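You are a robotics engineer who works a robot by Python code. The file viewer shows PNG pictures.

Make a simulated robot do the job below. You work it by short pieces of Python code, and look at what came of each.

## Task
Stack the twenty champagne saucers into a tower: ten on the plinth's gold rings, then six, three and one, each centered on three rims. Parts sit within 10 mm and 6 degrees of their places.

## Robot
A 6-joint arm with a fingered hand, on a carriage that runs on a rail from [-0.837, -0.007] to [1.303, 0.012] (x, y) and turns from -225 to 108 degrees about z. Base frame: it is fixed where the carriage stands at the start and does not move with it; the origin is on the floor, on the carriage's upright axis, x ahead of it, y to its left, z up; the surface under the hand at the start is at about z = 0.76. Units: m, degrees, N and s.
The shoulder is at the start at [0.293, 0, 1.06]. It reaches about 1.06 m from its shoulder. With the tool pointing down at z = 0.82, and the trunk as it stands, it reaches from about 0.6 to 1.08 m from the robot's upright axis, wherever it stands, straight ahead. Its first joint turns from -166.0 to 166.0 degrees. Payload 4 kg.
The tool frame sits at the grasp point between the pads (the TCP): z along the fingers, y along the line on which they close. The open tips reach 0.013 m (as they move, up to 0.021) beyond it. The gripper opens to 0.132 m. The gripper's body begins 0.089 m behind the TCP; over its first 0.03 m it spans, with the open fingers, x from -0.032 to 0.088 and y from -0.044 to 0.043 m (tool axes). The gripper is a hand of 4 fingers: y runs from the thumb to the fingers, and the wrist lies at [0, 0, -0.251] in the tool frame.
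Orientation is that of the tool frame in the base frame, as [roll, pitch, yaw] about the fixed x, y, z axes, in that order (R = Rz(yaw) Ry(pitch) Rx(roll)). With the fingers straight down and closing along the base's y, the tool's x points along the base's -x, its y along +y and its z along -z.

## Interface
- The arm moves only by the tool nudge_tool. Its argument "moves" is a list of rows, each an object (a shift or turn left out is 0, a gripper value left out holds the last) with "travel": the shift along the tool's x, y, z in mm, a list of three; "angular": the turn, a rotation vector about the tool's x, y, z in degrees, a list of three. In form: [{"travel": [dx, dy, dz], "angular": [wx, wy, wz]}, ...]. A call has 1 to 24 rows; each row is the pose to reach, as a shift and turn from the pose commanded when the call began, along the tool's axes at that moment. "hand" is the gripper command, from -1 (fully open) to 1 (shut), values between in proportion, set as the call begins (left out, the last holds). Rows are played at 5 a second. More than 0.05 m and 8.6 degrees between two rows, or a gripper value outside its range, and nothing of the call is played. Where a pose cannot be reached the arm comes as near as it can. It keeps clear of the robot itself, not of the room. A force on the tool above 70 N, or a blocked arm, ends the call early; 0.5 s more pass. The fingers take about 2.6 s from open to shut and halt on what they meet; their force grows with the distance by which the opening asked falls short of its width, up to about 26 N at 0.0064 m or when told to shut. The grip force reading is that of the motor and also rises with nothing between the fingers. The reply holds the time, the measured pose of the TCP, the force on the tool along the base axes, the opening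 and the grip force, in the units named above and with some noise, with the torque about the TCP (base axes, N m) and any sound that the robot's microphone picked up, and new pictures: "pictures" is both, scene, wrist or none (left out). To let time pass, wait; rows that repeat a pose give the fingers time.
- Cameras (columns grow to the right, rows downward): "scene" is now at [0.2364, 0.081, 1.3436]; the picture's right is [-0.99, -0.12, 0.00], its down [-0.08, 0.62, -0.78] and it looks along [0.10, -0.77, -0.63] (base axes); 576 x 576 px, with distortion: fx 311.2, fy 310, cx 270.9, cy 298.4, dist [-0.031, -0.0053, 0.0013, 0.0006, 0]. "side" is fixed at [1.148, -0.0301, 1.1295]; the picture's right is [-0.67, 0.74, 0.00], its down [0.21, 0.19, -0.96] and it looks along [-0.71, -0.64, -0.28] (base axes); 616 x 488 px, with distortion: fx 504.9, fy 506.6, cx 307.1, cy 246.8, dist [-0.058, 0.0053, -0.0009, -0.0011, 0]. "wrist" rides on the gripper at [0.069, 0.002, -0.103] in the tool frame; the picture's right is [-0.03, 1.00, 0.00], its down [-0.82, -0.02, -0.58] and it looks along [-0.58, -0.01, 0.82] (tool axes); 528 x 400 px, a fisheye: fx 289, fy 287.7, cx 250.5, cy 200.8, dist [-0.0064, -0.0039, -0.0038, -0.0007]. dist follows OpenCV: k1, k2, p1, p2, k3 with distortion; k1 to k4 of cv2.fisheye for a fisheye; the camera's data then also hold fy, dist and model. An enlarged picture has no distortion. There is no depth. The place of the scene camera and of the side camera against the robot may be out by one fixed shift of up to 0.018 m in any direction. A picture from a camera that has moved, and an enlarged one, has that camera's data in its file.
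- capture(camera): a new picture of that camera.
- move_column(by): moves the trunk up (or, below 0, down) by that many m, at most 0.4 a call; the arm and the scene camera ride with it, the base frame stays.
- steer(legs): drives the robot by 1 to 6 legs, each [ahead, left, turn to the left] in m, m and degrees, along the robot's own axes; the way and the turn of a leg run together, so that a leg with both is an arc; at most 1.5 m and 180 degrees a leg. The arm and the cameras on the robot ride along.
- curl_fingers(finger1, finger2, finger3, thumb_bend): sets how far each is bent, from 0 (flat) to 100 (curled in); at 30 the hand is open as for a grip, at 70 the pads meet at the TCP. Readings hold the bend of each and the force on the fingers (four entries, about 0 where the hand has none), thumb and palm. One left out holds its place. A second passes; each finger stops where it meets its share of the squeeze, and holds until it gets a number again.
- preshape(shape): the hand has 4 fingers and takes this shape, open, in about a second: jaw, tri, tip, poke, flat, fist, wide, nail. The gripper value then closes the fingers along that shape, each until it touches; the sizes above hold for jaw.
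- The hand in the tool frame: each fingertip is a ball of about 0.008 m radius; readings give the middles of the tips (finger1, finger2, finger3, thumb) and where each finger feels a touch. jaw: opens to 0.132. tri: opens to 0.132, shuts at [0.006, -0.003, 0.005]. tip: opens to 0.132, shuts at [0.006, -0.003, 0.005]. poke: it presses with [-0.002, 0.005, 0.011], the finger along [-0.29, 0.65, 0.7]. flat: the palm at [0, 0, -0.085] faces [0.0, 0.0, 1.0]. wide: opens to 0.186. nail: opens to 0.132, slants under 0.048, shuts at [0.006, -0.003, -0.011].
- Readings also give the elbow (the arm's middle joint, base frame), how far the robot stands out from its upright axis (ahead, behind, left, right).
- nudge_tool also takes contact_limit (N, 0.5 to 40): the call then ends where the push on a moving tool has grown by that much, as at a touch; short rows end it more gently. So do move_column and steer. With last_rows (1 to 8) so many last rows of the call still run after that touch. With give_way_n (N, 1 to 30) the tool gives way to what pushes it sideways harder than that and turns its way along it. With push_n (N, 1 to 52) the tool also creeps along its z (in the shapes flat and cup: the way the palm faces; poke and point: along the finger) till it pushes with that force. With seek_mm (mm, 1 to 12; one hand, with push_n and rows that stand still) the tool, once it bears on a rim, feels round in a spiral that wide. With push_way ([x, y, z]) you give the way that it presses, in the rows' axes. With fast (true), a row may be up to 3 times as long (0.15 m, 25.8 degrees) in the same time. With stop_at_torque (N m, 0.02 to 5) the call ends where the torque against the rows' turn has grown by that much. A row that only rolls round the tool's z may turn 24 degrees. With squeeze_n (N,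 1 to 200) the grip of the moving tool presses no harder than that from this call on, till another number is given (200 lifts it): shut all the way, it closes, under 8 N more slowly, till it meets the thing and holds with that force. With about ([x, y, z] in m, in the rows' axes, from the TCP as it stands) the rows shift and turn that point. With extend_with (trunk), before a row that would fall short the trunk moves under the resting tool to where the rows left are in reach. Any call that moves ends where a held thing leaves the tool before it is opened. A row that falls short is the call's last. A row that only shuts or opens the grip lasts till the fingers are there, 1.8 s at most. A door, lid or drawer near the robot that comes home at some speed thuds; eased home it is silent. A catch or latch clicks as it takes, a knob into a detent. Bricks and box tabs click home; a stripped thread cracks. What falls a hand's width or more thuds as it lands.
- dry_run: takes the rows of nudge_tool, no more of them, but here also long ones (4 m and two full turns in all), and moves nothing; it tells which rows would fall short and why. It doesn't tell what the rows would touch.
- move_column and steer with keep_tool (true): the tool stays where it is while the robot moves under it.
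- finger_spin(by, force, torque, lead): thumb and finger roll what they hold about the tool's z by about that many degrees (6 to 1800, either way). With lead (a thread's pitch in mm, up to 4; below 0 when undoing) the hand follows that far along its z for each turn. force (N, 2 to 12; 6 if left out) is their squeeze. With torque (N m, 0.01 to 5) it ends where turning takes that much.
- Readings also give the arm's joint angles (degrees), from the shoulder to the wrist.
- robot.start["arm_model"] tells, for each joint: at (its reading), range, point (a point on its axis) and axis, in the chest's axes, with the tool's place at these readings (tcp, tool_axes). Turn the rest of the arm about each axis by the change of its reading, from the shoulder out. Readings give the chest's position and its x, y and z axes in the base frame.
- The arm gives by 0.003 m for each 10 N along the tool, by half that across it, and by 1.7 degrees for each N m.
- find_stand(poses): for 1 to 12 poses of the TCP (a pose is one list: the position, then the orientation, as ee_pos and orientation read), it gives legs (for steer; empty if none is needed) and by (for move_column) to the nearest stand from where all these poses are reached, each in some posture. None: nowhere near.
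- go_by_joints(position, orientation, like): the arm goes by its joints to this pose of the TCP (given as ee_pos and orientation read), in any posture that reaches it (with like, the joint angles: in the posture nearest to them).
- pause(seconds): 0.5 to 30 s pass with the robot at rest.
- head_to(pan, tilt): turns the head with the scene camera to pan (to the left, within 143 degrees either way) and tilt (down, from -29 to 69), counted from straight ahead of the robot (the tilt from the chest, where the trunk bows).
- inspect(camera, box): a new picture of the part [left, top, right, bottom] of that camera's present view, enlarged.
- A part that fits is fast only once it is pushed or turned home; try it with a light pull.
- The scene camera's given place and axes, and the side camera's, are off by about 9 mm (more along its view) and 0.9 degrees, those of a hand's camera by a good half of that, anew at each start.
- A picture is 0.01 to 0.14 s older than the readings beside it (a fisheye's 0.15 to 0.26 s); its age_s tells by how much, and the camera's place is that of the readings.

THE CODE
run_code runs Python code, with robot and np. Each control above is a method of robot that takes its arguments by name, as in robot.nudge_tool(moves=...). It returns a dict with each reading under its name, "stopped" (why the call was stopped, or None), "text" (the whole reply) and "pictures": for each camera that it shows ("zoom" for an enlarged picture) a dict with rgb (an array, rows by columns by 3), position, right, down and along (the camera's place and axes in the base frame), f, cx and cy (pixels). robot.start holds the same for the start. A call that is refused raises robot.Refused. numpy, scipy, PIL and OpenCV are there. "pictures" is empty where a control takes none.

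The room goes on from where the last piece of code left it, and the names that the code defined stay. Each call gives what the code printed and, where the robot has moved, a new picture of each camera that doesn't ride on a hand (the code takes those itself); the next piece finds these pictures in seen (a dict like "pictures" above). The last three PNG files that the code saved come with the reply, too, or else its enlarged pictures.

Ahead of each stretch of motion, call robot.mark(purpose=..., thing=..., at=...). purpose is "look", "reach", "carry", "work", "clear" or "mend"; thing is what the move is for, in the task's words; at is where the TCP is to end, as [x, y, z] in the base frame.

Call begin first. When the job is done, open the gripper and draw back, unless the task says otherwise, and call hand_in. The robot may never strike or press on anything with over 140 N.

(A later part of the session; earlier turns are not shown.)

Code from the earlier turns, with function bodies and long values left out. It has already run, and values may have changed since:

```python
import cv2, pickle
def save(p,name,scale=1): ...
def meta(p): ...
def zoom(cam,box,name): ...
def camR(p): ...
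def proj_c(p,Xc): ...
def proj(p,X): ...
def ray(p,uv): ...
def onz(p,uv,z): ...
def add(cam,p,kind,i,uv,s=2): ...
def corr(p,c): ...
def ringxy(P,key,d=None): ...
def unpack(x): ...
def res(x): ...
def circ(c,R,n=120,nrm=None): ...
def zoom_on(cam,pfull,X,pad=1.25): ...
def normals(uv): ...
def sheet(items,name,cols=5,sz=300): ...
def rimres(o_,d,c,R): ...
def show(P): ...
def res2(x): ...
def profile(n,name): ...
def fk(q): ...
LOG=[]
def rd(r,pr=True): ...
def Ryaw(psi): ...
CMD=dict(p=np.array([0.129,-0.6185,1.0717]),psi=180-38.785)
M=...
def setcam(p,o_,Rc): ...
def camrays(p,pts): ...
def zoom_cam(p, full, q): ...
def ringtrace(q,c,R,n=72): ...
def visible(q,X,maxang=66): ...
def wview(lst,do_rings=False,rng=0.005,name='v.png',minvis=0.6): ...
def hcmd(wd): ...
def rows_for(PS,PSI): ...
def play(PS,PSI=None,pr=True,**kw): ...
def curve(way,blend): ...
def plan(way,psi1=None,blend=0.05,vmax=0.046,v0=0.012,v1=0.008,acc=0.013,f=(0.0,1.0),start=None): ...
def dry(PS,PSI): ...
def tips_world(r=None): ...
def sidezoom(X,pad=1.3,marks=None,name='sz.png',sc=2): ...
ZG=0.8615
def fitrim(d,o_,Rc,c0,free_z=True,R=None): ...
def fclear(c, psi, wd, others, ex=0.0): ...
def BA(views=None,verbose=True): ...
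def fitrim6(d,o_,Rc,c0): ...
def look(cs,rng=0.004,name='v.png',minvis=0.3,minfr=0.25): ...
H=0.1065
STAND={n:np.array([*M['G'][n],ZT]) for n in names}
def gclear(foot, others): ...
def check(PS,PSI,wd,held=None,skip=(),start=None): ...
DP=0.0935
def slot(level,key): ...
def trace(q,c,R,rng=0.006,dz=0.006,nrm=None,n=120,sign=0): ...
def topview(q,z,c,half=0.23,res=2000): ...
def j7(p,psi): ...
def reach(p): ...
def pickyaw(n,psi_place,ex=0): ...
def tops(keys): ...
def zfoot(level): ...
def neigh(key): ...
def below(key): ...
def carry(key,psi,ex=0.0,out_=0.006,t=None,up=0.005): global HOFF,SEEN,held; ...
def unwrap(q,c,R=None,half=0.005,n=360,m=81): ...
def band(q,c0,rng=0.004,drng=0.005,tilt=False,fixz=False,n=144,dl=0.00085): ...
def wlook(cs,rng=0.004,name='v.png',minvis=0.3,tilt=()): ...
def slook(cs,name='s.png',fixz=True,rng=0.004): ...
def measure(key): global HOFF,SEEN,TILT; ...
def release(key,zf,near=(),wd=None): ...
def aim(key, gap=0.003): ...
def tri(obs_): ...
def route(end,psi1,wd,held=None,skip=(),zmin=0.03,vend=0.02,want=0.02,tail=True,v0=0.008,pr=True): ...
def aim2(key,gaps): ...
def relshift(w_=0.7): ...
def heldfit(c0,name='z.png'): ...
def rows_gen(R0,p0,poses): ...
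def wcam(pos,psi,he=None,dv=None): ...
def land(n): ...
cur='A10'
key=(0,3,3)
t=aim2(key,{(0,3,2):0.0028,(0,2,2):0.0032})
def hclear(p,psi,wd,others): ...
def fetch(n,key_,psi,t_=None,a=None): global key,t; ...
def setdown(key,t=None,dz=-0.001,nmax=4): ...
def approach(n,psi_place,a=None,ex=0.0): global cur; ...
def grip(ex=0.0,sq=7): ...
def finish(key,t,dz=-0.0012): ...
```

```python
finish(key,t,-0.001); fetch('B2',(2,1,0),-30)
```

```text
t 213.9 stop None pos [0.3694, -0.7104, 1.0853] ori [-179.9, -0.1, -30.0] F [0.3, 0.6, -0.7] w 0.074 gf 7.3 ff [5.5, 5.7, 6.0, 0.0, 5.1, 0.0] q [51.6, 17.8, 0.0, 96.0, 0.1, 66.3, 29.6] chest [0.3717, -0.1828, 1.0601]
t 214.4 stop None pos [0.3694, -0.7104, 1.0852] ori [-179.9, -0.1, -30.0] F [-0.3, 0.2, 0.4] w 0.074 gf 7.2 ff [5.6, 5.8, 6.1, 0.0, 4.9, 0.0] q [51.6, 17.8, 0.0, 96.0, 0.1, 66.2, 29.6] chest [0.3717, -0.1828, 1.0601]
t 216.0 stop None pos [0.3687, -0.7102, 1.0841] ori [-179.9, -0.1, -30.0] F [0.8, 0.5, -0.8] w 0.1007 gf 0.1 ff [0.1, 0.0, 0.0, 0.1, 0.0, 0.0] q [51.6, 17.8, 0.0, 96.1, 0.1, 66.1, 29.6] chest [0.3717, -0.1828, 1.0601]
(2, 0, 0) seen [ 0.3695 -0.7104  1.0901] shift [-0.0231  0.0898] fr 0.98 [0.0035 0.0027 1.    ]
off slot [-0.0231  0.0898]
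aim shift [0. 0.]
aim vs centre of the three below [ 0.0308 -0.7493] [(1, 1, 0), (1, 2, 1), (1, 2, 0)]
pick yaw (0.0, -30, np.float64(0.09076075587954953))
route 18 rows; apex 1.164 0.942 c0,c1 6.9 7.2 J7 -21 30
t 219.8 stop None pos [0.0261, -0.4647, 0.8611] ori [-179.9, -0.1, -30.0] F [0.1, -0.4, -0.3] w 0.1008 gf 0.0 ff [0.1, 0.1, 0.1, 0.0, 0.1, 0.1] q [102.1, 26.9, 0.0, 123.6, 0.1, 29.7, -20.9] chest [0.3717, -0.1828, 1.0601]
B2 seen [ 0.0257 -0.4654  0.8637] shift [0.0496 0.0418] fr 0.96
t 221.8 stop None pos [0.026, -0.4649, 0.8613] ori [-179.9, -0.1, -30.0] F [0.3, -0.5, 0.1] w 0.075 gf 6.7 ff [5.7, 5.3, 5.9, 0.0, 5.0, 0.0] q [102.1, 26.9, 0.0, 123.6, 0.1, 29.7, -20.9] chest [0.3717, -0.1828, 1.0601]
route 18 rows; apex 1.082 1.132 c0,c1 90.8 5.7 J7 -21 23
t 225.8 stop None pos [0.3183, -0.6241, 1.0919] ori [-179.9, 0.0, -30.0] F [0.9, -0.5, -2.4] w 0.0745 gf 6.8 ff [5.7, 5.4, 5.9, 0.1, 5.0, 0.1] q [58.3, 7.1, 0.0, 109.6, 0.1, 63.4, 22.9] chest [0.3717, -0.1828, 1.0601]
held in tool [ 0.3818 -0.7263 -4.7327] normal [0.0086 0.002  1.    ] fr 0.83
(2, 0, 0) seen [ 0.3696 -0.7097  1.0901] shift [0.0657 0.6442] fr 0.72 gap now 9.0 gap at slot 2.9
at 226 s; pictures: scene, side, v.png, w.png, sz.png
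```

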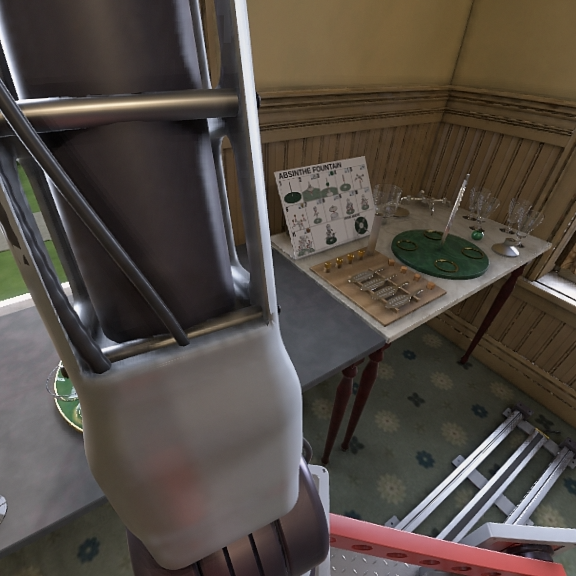

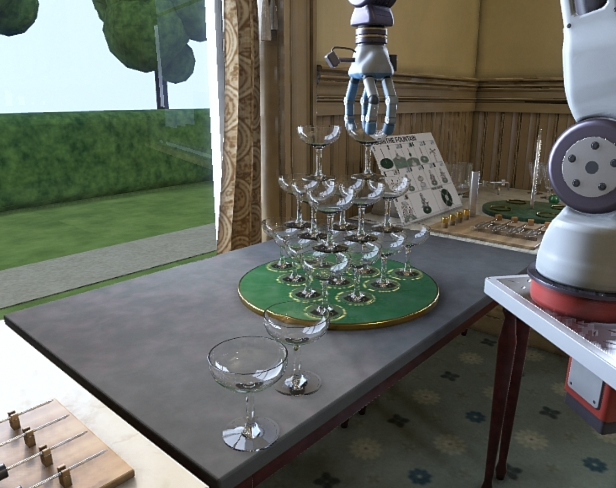

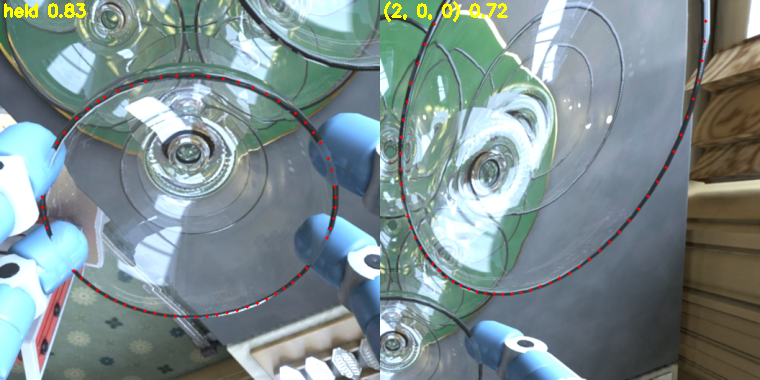

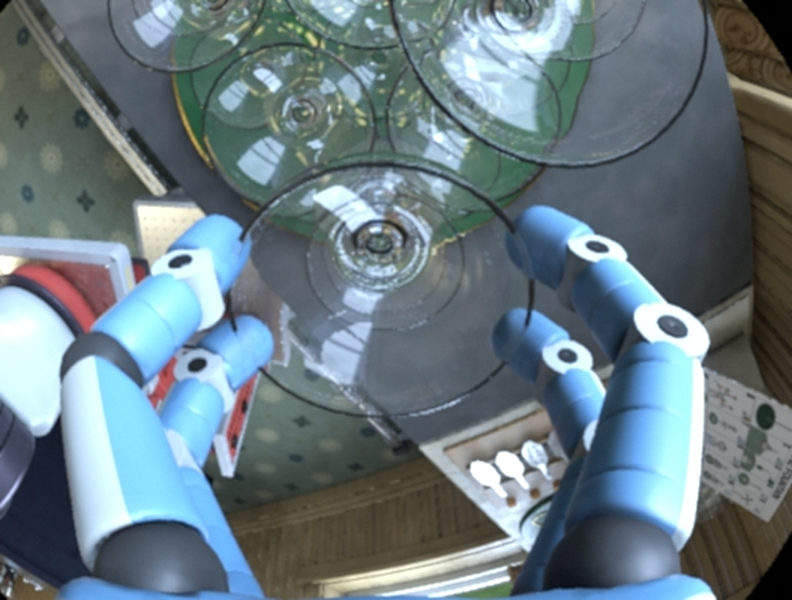

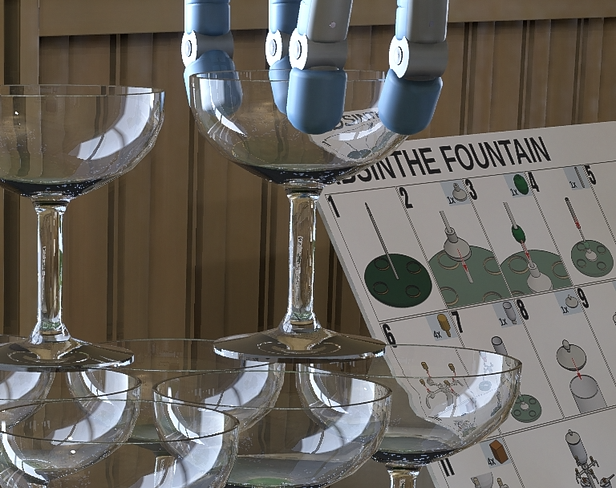

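```python
finish(key,t+relshift(0.7),-0.0013); fetch('A2',(2,1,1),30)
```

```text
t 227.1 stop None pos [0.3221, -0.6303, 1.0855] ori [-180.0, -0.1, -30.0] F [-1.1, 0.2, -0.3] w 0.0745 gf 6.8 ff [5.7, 5.5, 6.0, 0.1, 4.9, 0.1] q [57.9, 7.9, 0.0, 109.5, 0.1, 62.6, 23.3] chest [0.3717, -0.1828, 1.0601]
t 228.7 stop None pos [0.3221, -0.6303, 1.0855] ori [-179.9, -0.1, -30.0] F [-0.3, 0.4, 0.4] w 0.1016 gf 0.0 ff [0.0, 0.1, 0.0, 0.0, 0.0, 0.1] q [57.8, 7.9, 0.0, 109.5, 0.1, 62.6, 23.3] chest [0.3717, -0.1828, 1.0601]
(2, 1, 0) seen [ 0.3211 -0.6296  1.0889] shift [-0.7779  0.043 ] fr 0.99 [0.003  0.0001 1.    ]
(2, 0, 0) seen [ 0.3704 -0.7102  1.089 ] shift [0.8586 0.2378] fr 0.99 
off slot [-0.732  0.494]
aim shift [0. 0.]
aim vs centre of the three below [-0.3421  0.0849] [(1, 1, 1), (1, 2, 1), (1, 2, 2)]
pick yaw (75.0, 0, np.float64(0.029949164048081345))
route 19 rows; apex 1.185 1.002 c0,c1 6.8 7.2 J7 24 51
t 232.7 stop None pos [0.7013, -0.4634, 0.8623] ori [180.0, 0.3, -0.2] F [-0.6, -0.7, -0.5] w 0.1016 gf 0.0 ff [0.0, 0.0, 0.1, 0.0, 0.0, 0.1] q [1.5, 25.4, 0.0, 126.3, -0.4, 28.4, 50.3] chest [0.3717, -0.1828, 1.0601]
A2 seen [ 0.7007 -0.4628  0.8627] shift [ 0.2732 -0.3599] fr 0.99
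t 235.1 stop None pos [0.7013, -0.4634, 0.8622] ori [180.0, 0.3, -0.2] F [-0.6, 1.1, 0.0] w 0.0738 gf 6.8 ff [5.8, 5.5, 5.9, 0.0, 5.2, 0.1] q [1.5, 25.4, 0.0, 126.3, -0.5, 28.3, 50.3] chest [0.3717, -0.1828, 1.0601]
route 18 rows; apex 1.082 1.132 c0,c1 29.9 5.7 J7 -24 50
t 239.0 stop None pos [0.4202, -0.6263, 1.0911] ori [179.9, 0.0, 30.0] F [-0.3, 0.3, -1.9] w 0.0738 gf 6.7 ff [5.4, 5.7, 5.9, 0.1, 5.1, 0.1] q [45.0, 7.1, 0.0, 109.6, 0.0, 63.2, -23.9] chest [0.3717, -0.1828, 1.0601]
held in tool [ 0.2744 -0.3627 -3.3117] normal [-0.0017 -0.0056  1.    ] fr 0.81
(2, 0, 0) seen [ 0.3702 -0.71    1.0904] shift [0.624  0.3837] fr 0.7 gap now 7.8 gap at slot 2.8
(2, 1, 0) seen [ 0.3207 -0.6294  1.0903] shift [-0.4111  0.1722] fr 0.69 gap now 9.8 gap at slot 4.6
at 239 s; pictures: scene, side, v.png, w.png, sz.png
```

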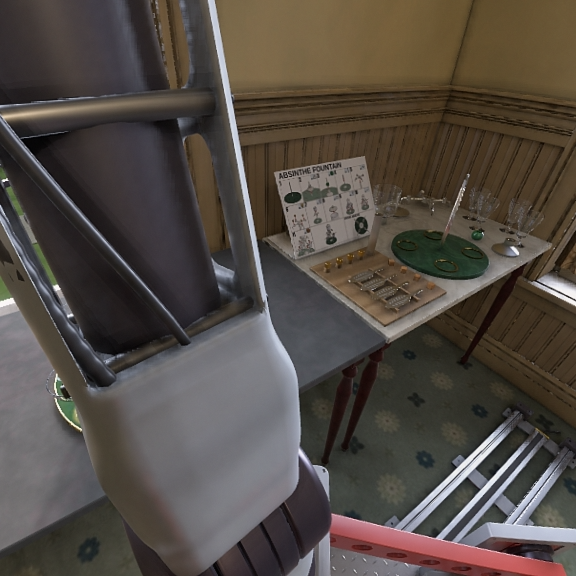

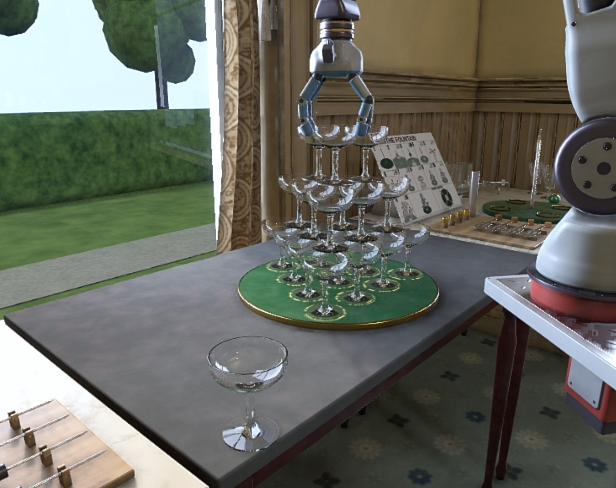

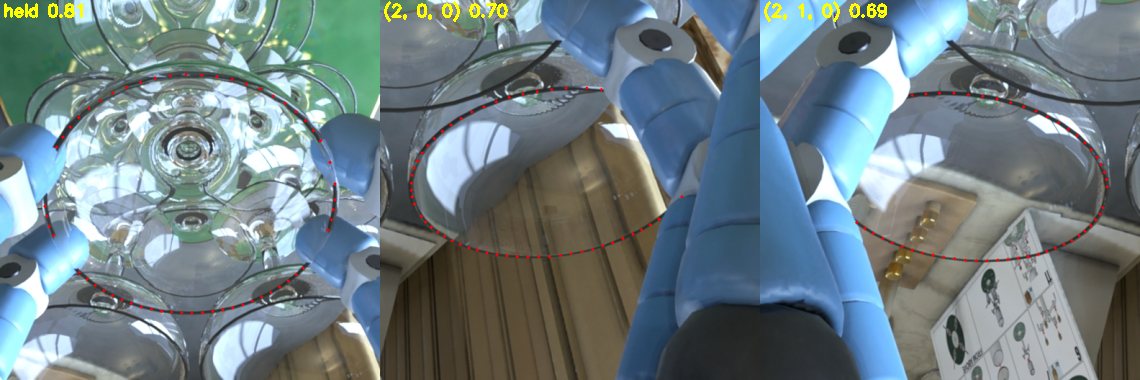

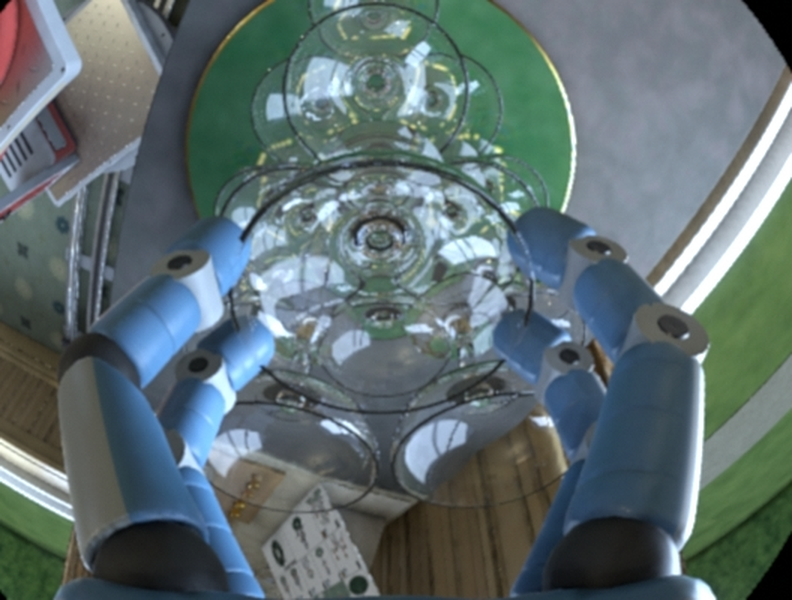

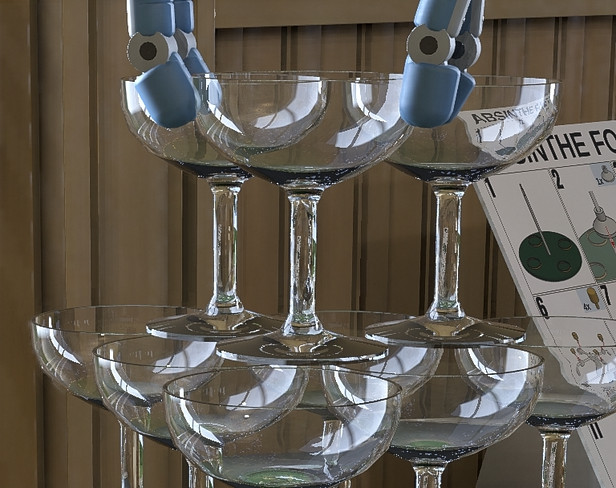

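```python
finish(key,t+relshift(0.7),0.0001); fetch('A1',(3,0,0),None)
```

```text
t 240.3 stop None pos [0.4156, -0.6286, 1.0866] ori [179.8, 0.0, 30.0] F [-1.3, 0.7, -0.2] w 0.0738 gf 7.3 ff [5.5, 5.6, 5.8, 0.0, 5.1, 0.0] q [45.8, 7.6, 0.0, 109.8, 0.0, 62.5, -24.6] chest [0.3717, -0.1828, 1.0601]
t 242.1 stop None pos [0.4156, -0.6286, 1.0866] ori [179.9, 0.0, 30.0] F [-0.3, -0.7, -0.4] w 0.0987 gf 0.1 ff [0.1, 0.1, 0.0, 0.0, 0.0, 0.0] q [45.7, 7.6, 0.0, 109.8, 0.0, 62.5, -24.6] chest [0.3717, -0.1828, 1.0601]
(2, 1, 1) seen [ 0.416  -0.6285  1.0893] shift [0.6275 0.2471] fr 0.99 [ 0.0015 -0.001   1.    ]
(2, 0, 0) seen [ 0.37   -0.7108  1.0889] shift [ 0.4428 -0.4433] fr 0.76 
(2, 1, 0) seen [ 0.3209 -0.6299  1.0895] shift [-0.1537 -0.3101] fr 0.76 
off slot [0.702  0.4417]
aim shift [0. 0.]
aim vs centre of the three below [ 0.0177 -0.3418] [(2, 0, 0), (2, 1, 0), (2, 1, 1)]
pick yaw (0.0, 30, np.float64(0.20566459087200215))
route 19 rows; apex 1.166 0.922 c0,c1 6.7 7.2 J7 -24 31
t 246.2 stop None pos [0.8192, -0.4256, 0.8612] ori [179.9, 0.0, 30.0] F [0.6, -0.6, 0.6] w 0.0987 gf 0.1 ff [0.0, 0.0, 0.0, 0.1, 0.0, 0.0] q [-10.3, 32.1, 0.0, 112.7, -0.2, 35.1, 31.7] chest [0.3717, -0.1828, 1.0601]
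A1 seen [ 0.82   -0.4265  0.8642] shift [ 1.1206 -0.4426] fr 0.98
t 247.3 stop None pos [0.8188, -0.4257, 0.8617] ori [179.9, 0.0, 30.0] F [0.3, -0.5, 0.5] w 0.0837 gf 0.0 ff [0.0, 0.5, 0.0, 0.1, 0.1, 0.0] q [-10.3, 32.2, 0.0, 112.6, -0.2, 35.2, 31.7] chest [0.3717, -0.1828, 1.0601]
t 248.1 stop None pos [0.8188, -0.4256, 0.8614] ori [179.9, 0.0, 30.0] F [0.4, 0.2, 0.0] w 0.0759 gf 6.8 ff [5.7, 5.4, 5.9, 0.0, 4.7, 0.1] q [-10.3, 32.2, 0.0, 112.6, -0.2, 35.2, 31.7] chest [0.3717, -0.1828, 1.0601]
route 24 rows; apex 1.142 1.238 c0,c1 206.5 5.7 J7 -30 31
t 253.4 stop None pos [0.369, -0.6563, 1.1985] ori [179.9, 0.0, 30.0] F [-0.3, 0.5, -2.0] w 0.0756 gf 6.8 ff [5.9, 5.5, 6.0, 0.0, 4.8, 0.0] q [51.6, 7.6, 0.0, 92.3, 0.0, 80.0, -30.4] chest [0.3717, -0.1828, 1.0601]
held in tool [ 0.4159 -0.3588 -3.7813] normal [ 0.0004 -0.0002  1.    ] fr 0.81
at 253 s; pictures: scene, side, v.png, w.png, sz.png
```

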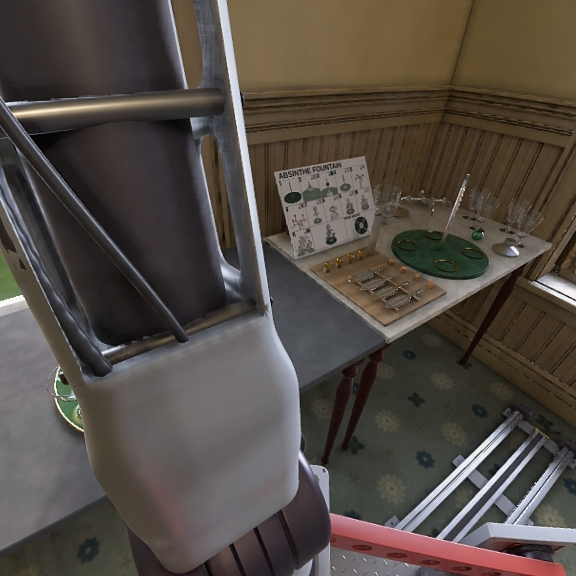

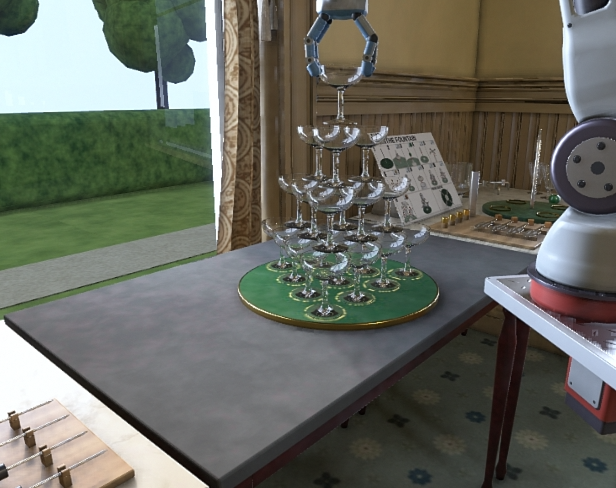

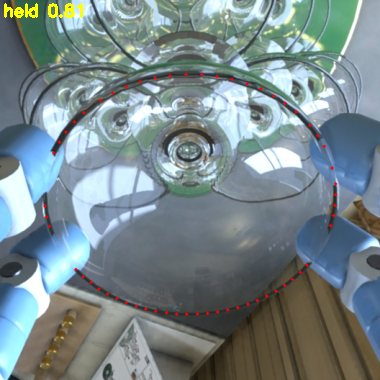

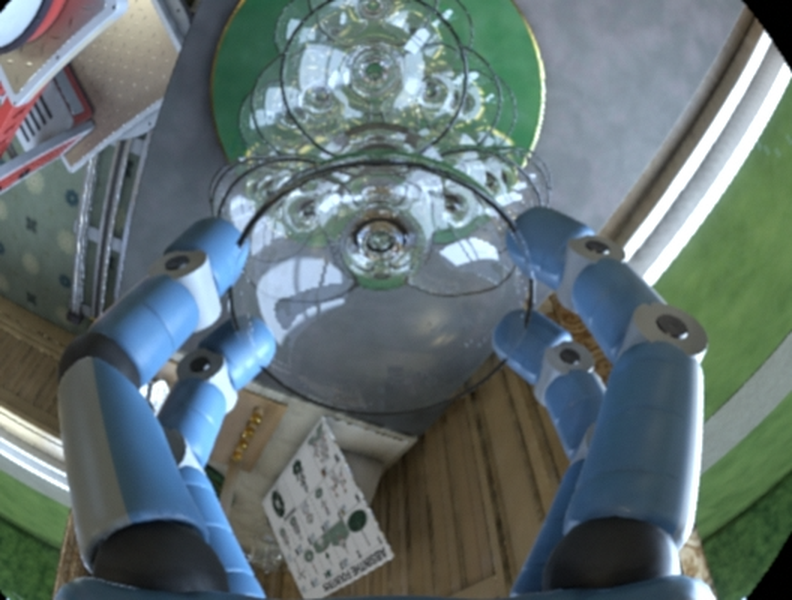

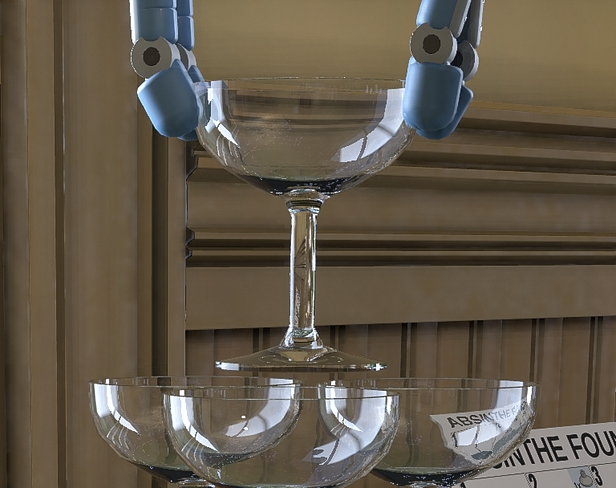

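```python
finish(key,t,-0.0008)
p0=CMD['p'].copy(); end=np.array([0.60,-0.50,1.29])
PS,PSI=plan([p0+[0,0,0.085],end],30,blend=0.045,v0=0.008,v1=0.004,acc=0.011); PS=np.vstack([PS,PS[-1]]); PSI=np.r_[PSI,30]
ck=check(PS,PSI,0.102); print(ck[:,0].min()); txt=dry(PS,PSI); assert txt.startswith('every row'),txt
robot.mark(purpose='clear',thing='champagne tower',at=[float(v_) for v_ in end])
r=play(PS,PSI,hand=-1)
keys=[k for k in STAND if isinstance(k,tuple)]
out,full=wlook(tops(keys),0.003,minvis=0.6,name=None); save(full,'w.png',2)
o_s=slook(tops([k for k in keys if k[0]<2]),fixz=True,rng=0.003,name=None)
def true_place(k):
    return np.array([M['cx'],M['cy']])+(slot(k[0],k[1:])-[M['cx'],M['cy']])*M['d']/DP
for k in keys:
    s_=f"{k} placed off {np.linalg.norm(STAND[k][:2]-true_place(k))*1000:.1f}"
    if k[0]>0: s_+=f" off centre of three {np.linalg.norm(STAND[k][:2]-np.mean([STAND[b][:2] for b in below(k)],0))*1000:.1f}"
    if k in out: s_+=f" | wrist shift {np.round((out[k][0]-STAND[k]-[0,0,H-0.001])*1000,1)} fr {out[k][2]:.2f}"
    if k in o_s: s_+=f" | side shift {np.round((o_s[k][0][:2]-STAND[k][:2])*1000,1)} fr {o_s[k][2]:.2f}"
    print(s_)
p=robot.inspect(camera='side',box=[225,55,455,335])['pictures']['zoom']; save(p,'z.png',2)
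```

```text
t 254.7 stop None pos [0.3678, -0.6563, 1.1921] ori [179.9, -0.1, 30.0] F [0.5, -0.6, -0.6] w 0.0755 gf 7.1 ff [6.0, 5.7, 6.0, 0.0, 4.8, 0.1] q [51.7, 7.7, 0.0, 93.2, 0.0, 79.0, -30.5] chest [0.3717, -0.1828, 1.0602]
t 256.3 stop None pos [0.3672, -0.656, 1.1913] ori [179.9, 0.0, 30.0] F [0.1, -0.8, 0.2] w 0.1018 gf 0.1 ff [0.0, 0.0, 0.0, 0.0, 0.0, 0.1] q [51.7, 7.7, 0.0, 93.3, 0.0, 78.8, -30.5] chest [0.3717, -0.1828, 1.0601]
(3, 0, 0) seen [ 0.3689 -0.6569  1.1959] shift [ 0.007  -0.3981] fr 0.99 [-0.0008 -0.0054  1.    ]
off slot [ 0.007  -0.3981]
0.007133890105547547
t 259.1 stop None pos [0.5986, -0.4993, 1.2897] ori [179.9, 0.0, 30.0] F [0.1, -0.3, -0.2] w 0.1321 gf 0.1 ff [0.0, 0.0, 0.0, 0.1, 0.0, 0.1] q [15.5, -3.3, 0.0, 90.8, -0.1, 92.3, 5.7] chest [0.3717, -0.1828, 1.0601]
(0, 0, 0) placed off 3.4 | wrist shift [4.8 4.8 1.6] fr 0.59 | side shift [1.1 1.1] fr 0.78
(0, 1, 0) placed off 1.2 | wrist shift [3.4 4.7 4.8] fr 0.49 | side shift [1.1 1.5] fr 0.59
(0, 1, 1) placed off 2.3 | wrist shift [4.2 4.2 1.5] fr 0.64 | side shift [0.4 1.2] fr 0.72
(0, 2, 1) placed off 0.4 | wrist shift [1.3 3.7 0.8] fr 0.44 | side shift [ 0.4 -0.3] fr 0.62
(0, 2, 0) placed off 1.6 | wrist shift [-0.9  3.2  2.3] fr 0.35 | side shift [-0.   0.1] fr 0.62
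(0, 3, 1) placed off 2.7 | wrist shift [4.7 2.8 2.6] fr 0.67 | side shift [-0.2  1.1] fr 0.77
(0, 2, 2) placed off 2.7 | wrist shift [ 2.8  2.2 -2.7] fr 0.67 | side shift [0.6 1.3] fr 0.76
(0, 3, 2) placed off 3.3 | wrist shift [4.4 3.8 3.4] fr 0.75 | side shift [0.4 1.9] fr 0.79
(0, 3, 3) placed off 2.9 | wrist shift [ 2.4  2.9 -1. ] fr 0.85 | side shift [-0.1  1.4] fr 0.90
(0, 3, 0) placed off 5.1 | wrist shift [6.3 1.7 2.8] fr 0.58 | side shift [0.5 0.4] fr 0.80
(1, 0, 0) placed off 2.8 off centre of three 1.2 | wrist shift [ -1.6  -4.7 -10. ] fr 0.74 | side shift [2.8 2.3] fr 0.70
(1, 1, 0) placed off 1.0 off centre of three 0.9 | wrist shift [ 0.   3.6 -1.3] fr 0.43 | side shift [0.2 1.2] fr 0.64
(1, 1, 1) placed off 1.5 off centre of three 0.3 | wrist shift [ 3.7  2.8 -0.2] fr 0.61 | side shift [1.8 4.2] fr 0.73
(1, 2, 1) placed off 2.1 off centre of three 0.9 | wrist shift [ 1.2  1.3 -2.5] fr 0.73 | side shift [1.5 1.3] fr 0.87
(1, 2, 2) placed off 2.2 off centre of three 0.2 | wrist shift [3.  2.3 0. ] fr 0.89 | side shift [1.3 1.6] fr 0.88
(1, 2, 0) placed off 3.4 off centre of three 0.9 | wrist shift [-1.   0.4 -4.9] fr 0.75 | side shift [0.9 1.1] fr 0.83
(2, 0, 0) placed off 1.0 off centre of three 0.5 | wrist shift [-1.1 -3.5 -6.7] fr 0.76
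(2, 1, 0) placed off 1.9 off centre of three 0.7 | wrist shift [ 0.3  0.1 -3.1] fr 0.84
(2, 1, 1) placed off 1.9 off centre of three 0.6 | wrist shift [ 1.6  0.7 -2.3] fr 0.88
(3, 0, 0) placed off 0.4 off centre of three 0.7 | wrist shift [ 1.7  0.9 -2.1] fr 1.00
at 259 s; pictures: scene, side, r.png, w.png, z.png
```

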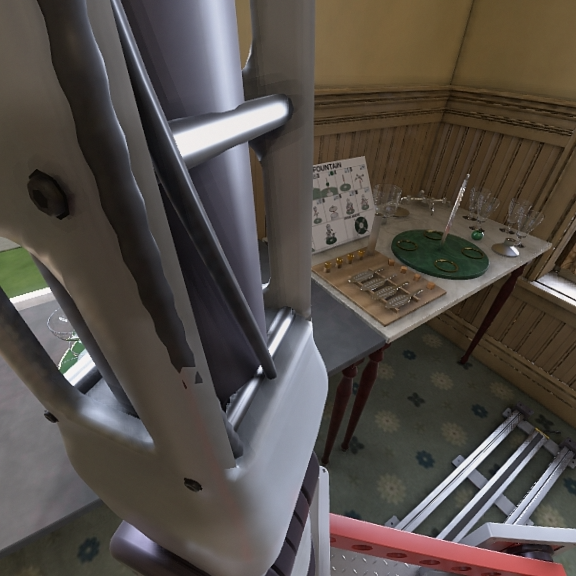

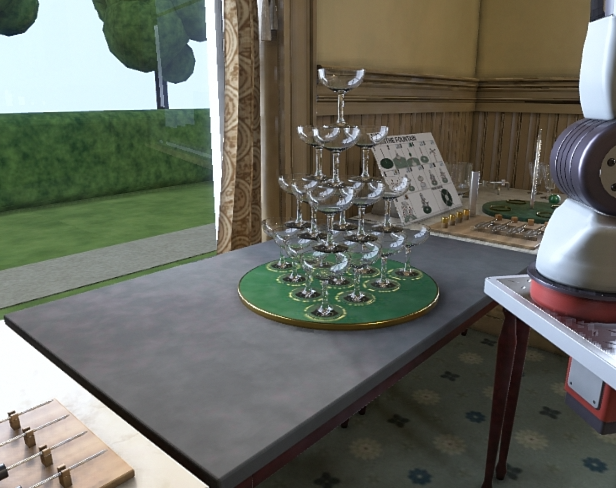

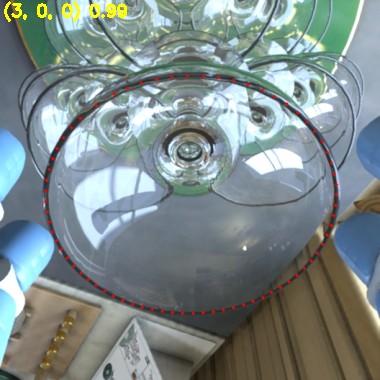

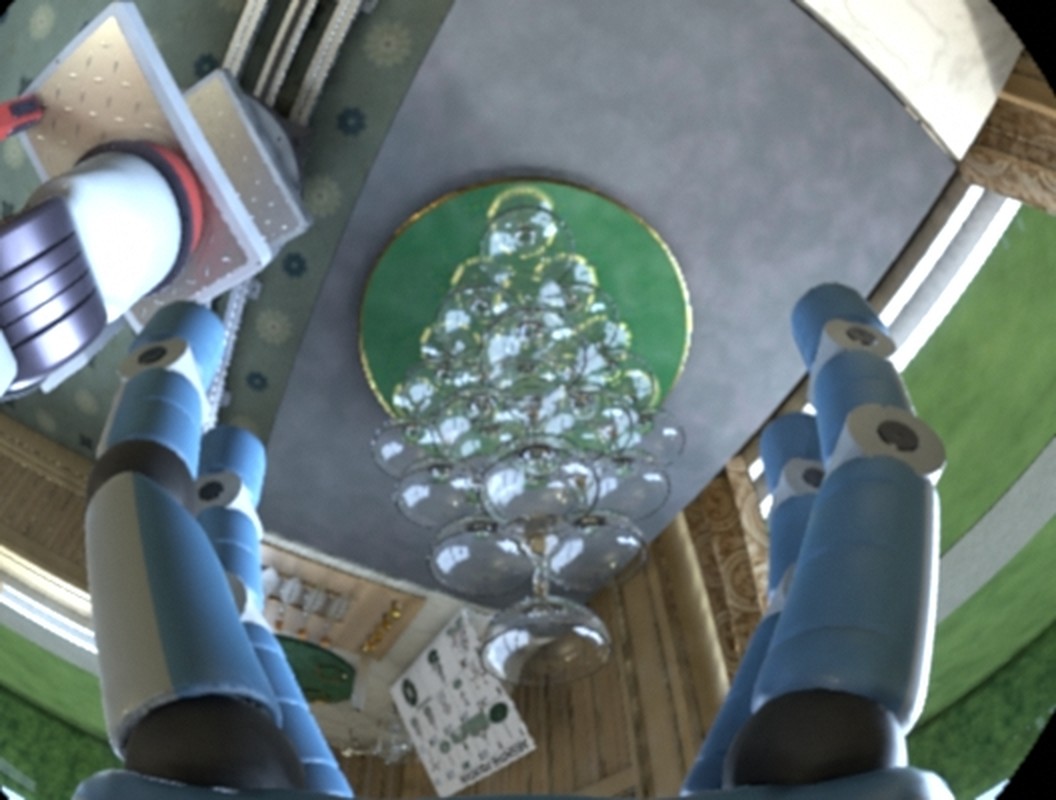

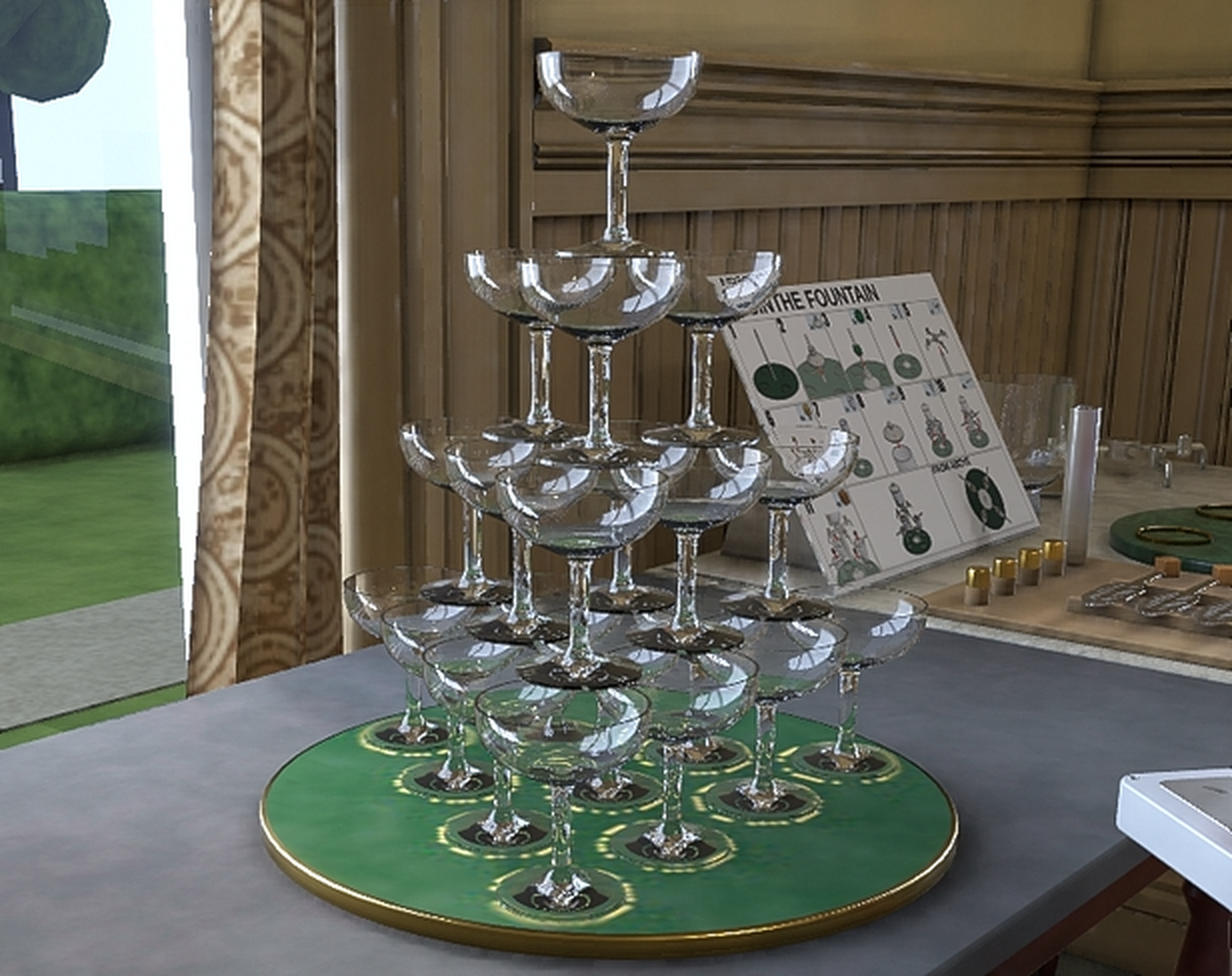

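```python
box=[255,55,440,325]
pa=robot.inspect(camera='side',box=box)['pictures']['zoom']
r=rd(robot.pause(seconds=3))
pb=robot.inspect(camera='side',box=box)['pictures']['zoom']
ga,gb=[cv2.cvtColor(p_['rgb'],cv2.COLOR_RGB2GRAY).astype(np.float32) for p_ in (pa,pb)]
q=corr(pa,M['side'])
for k in keys:
    u_=proj(q,STAND[k]+[0,0,0.075])[0].astype(int); sl=np.s_[max(0,u_[1]-32):u_[1]+32,u_[0]-40:u_[0]+40]
    (dx,dy),_=cv2.phaseCorrelate(ga[sl].copy(),gb[sl].copy()); print(k,round(dx,2),round(dy,2),end=' | ')
print('px/mm',q['f']/1000)
ps=robot.inspect(camera='side',box=[255,245,435,330])['pictures']['zoom']; save(ps,'z.png',2)
ps=robot.inspect(camera='side',box=[370,245,440,295])['pictures']['zoom']; save(ps,'z2.png',1.5)
print([l['text'] for l in LOG if 'sound' in l.get('text','').lower() or 'heard' in l.get('text','').lower()][:2])
```

```text
t 262.1 stop None pos [0.5983, -0.4991, 1.2897] ori [179.9, 0.0, 30.0] F [-0.2, -0.9, -0.3] w 0.1321 gf 0.1 ff [0.0, 0.0, 0.0, 0.0, 0.0, 0.0] q [15.6, -3.3, 0.0, 90.9, -0.1, 92.3, 5.6] chest [0.3717, -0.1828, 1.0601]
(0, 0, 0) -0.01 0.0 | (0, 1, 0) -0.0 -0.02 | (0, 1, 1) -0.01 -0.0 | (0, 2, 1) -0.0 0.01 | (0, 2, 0) 0.0 0.04 | (0, 3, 1) -0.02 0.01 | (0, 2, 2) -0.0 0.0 | (0, 3, 2) 0.0 0.0 | (0, 3, 3) -0.01 0.0 | (0, 3, 0) 0.01 0.0 | (1, 0, 0) 0.01 0.01 | (1, 1, 0) -0.0 -0.01 | (1, 1, 1) 0.01 -0.03 | (1, 2, 1) 0.01 0.01 | (1, 2, 2) -0.02 0.01 | (1, 2, 0) -0.03 0.0 | (2, 0, 0) 0.02 -0.05 | (2, 1, 0) 0.01 0.02 | (2, 1, 1) -0.0 -0.02 | (3, 0, 0) -0.01 -0.02 | px/mm 0.9056000000000001
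[]
at 262 s; pictures: scene, side, z.png, z2.png
```

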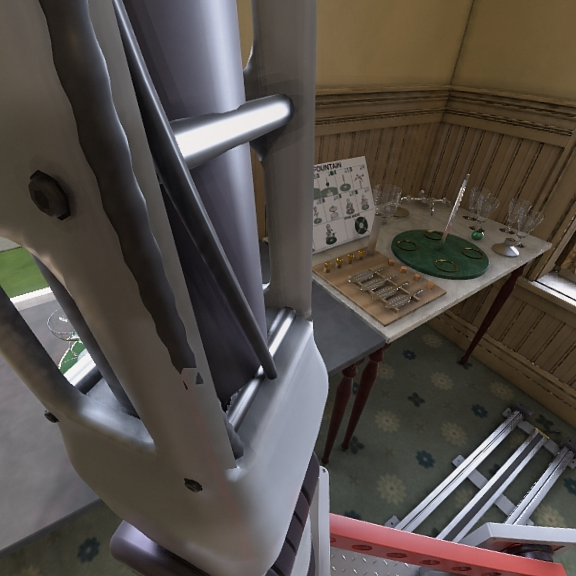

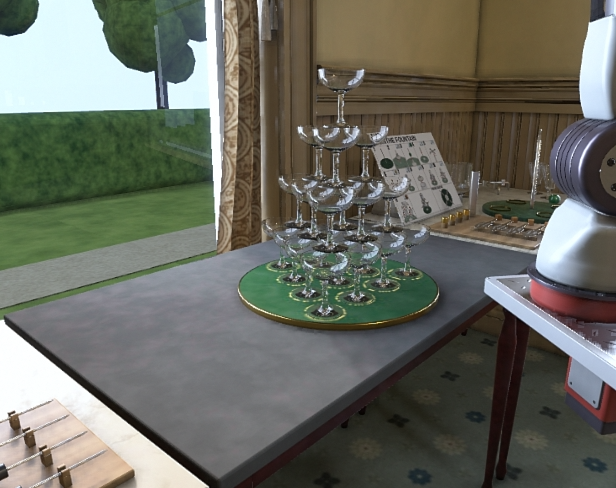

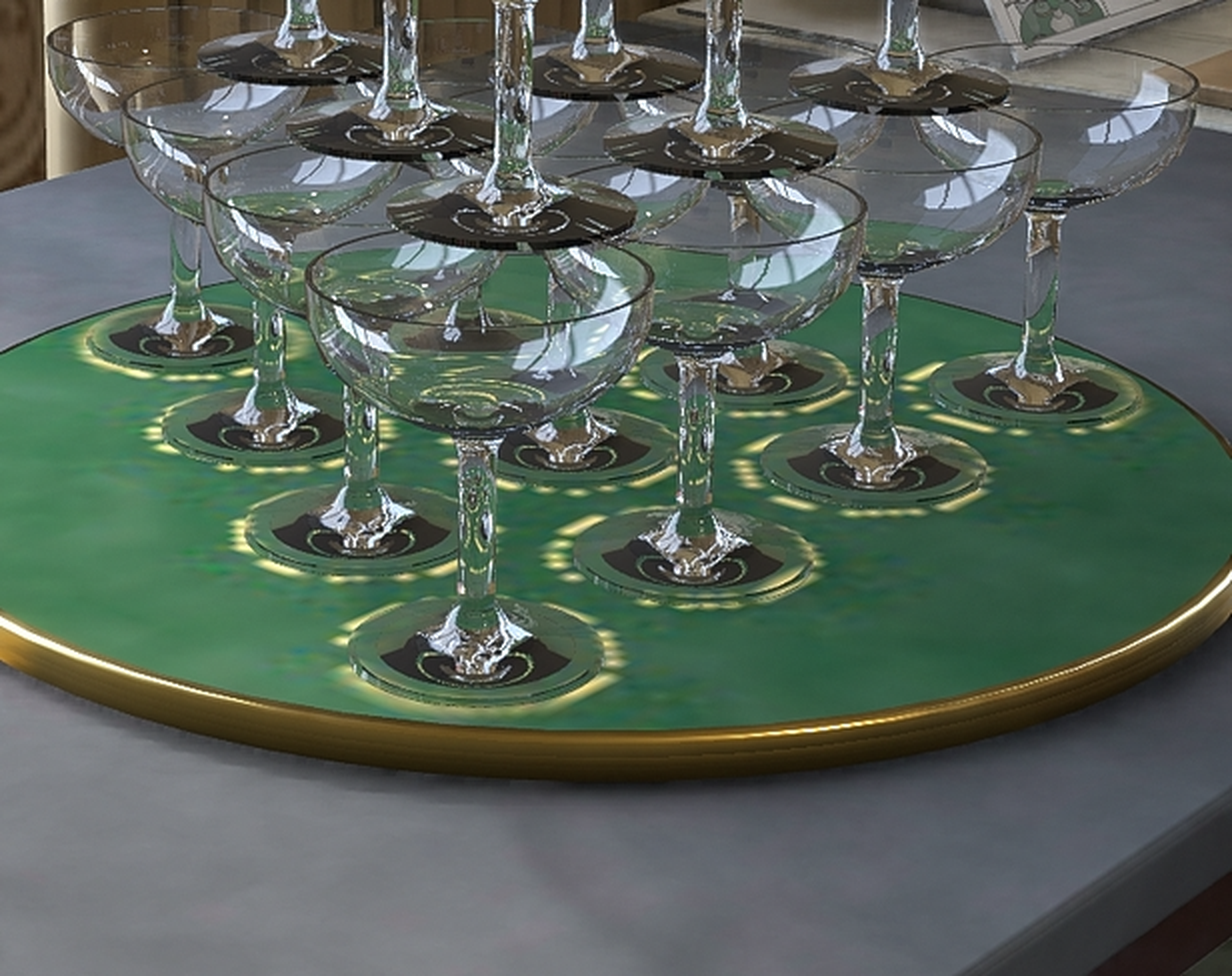

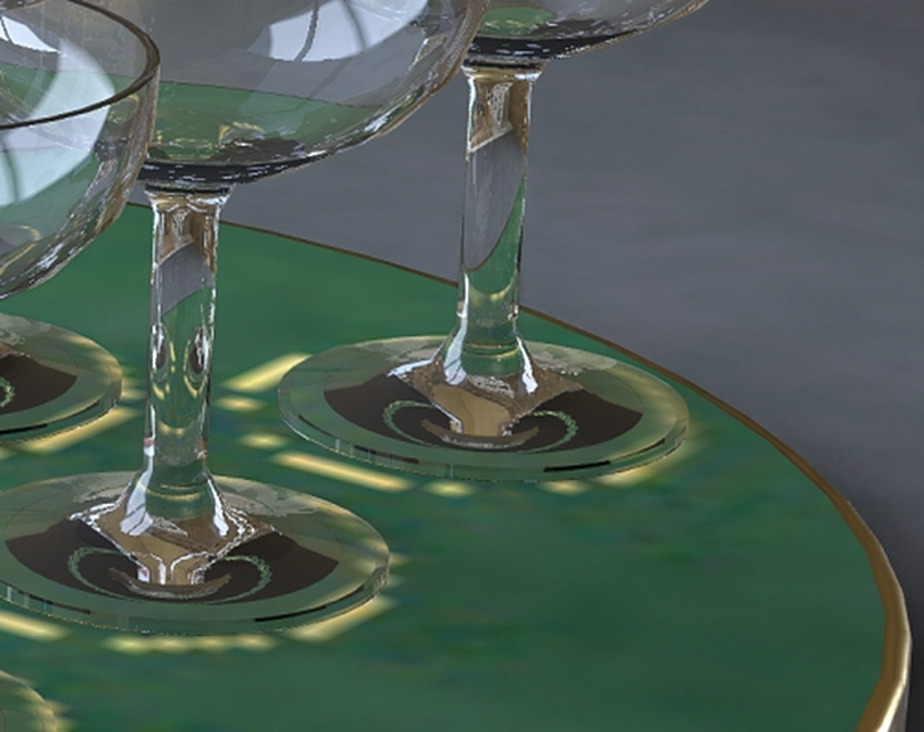

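Request:
hand_in()

```text
Handed in.
```

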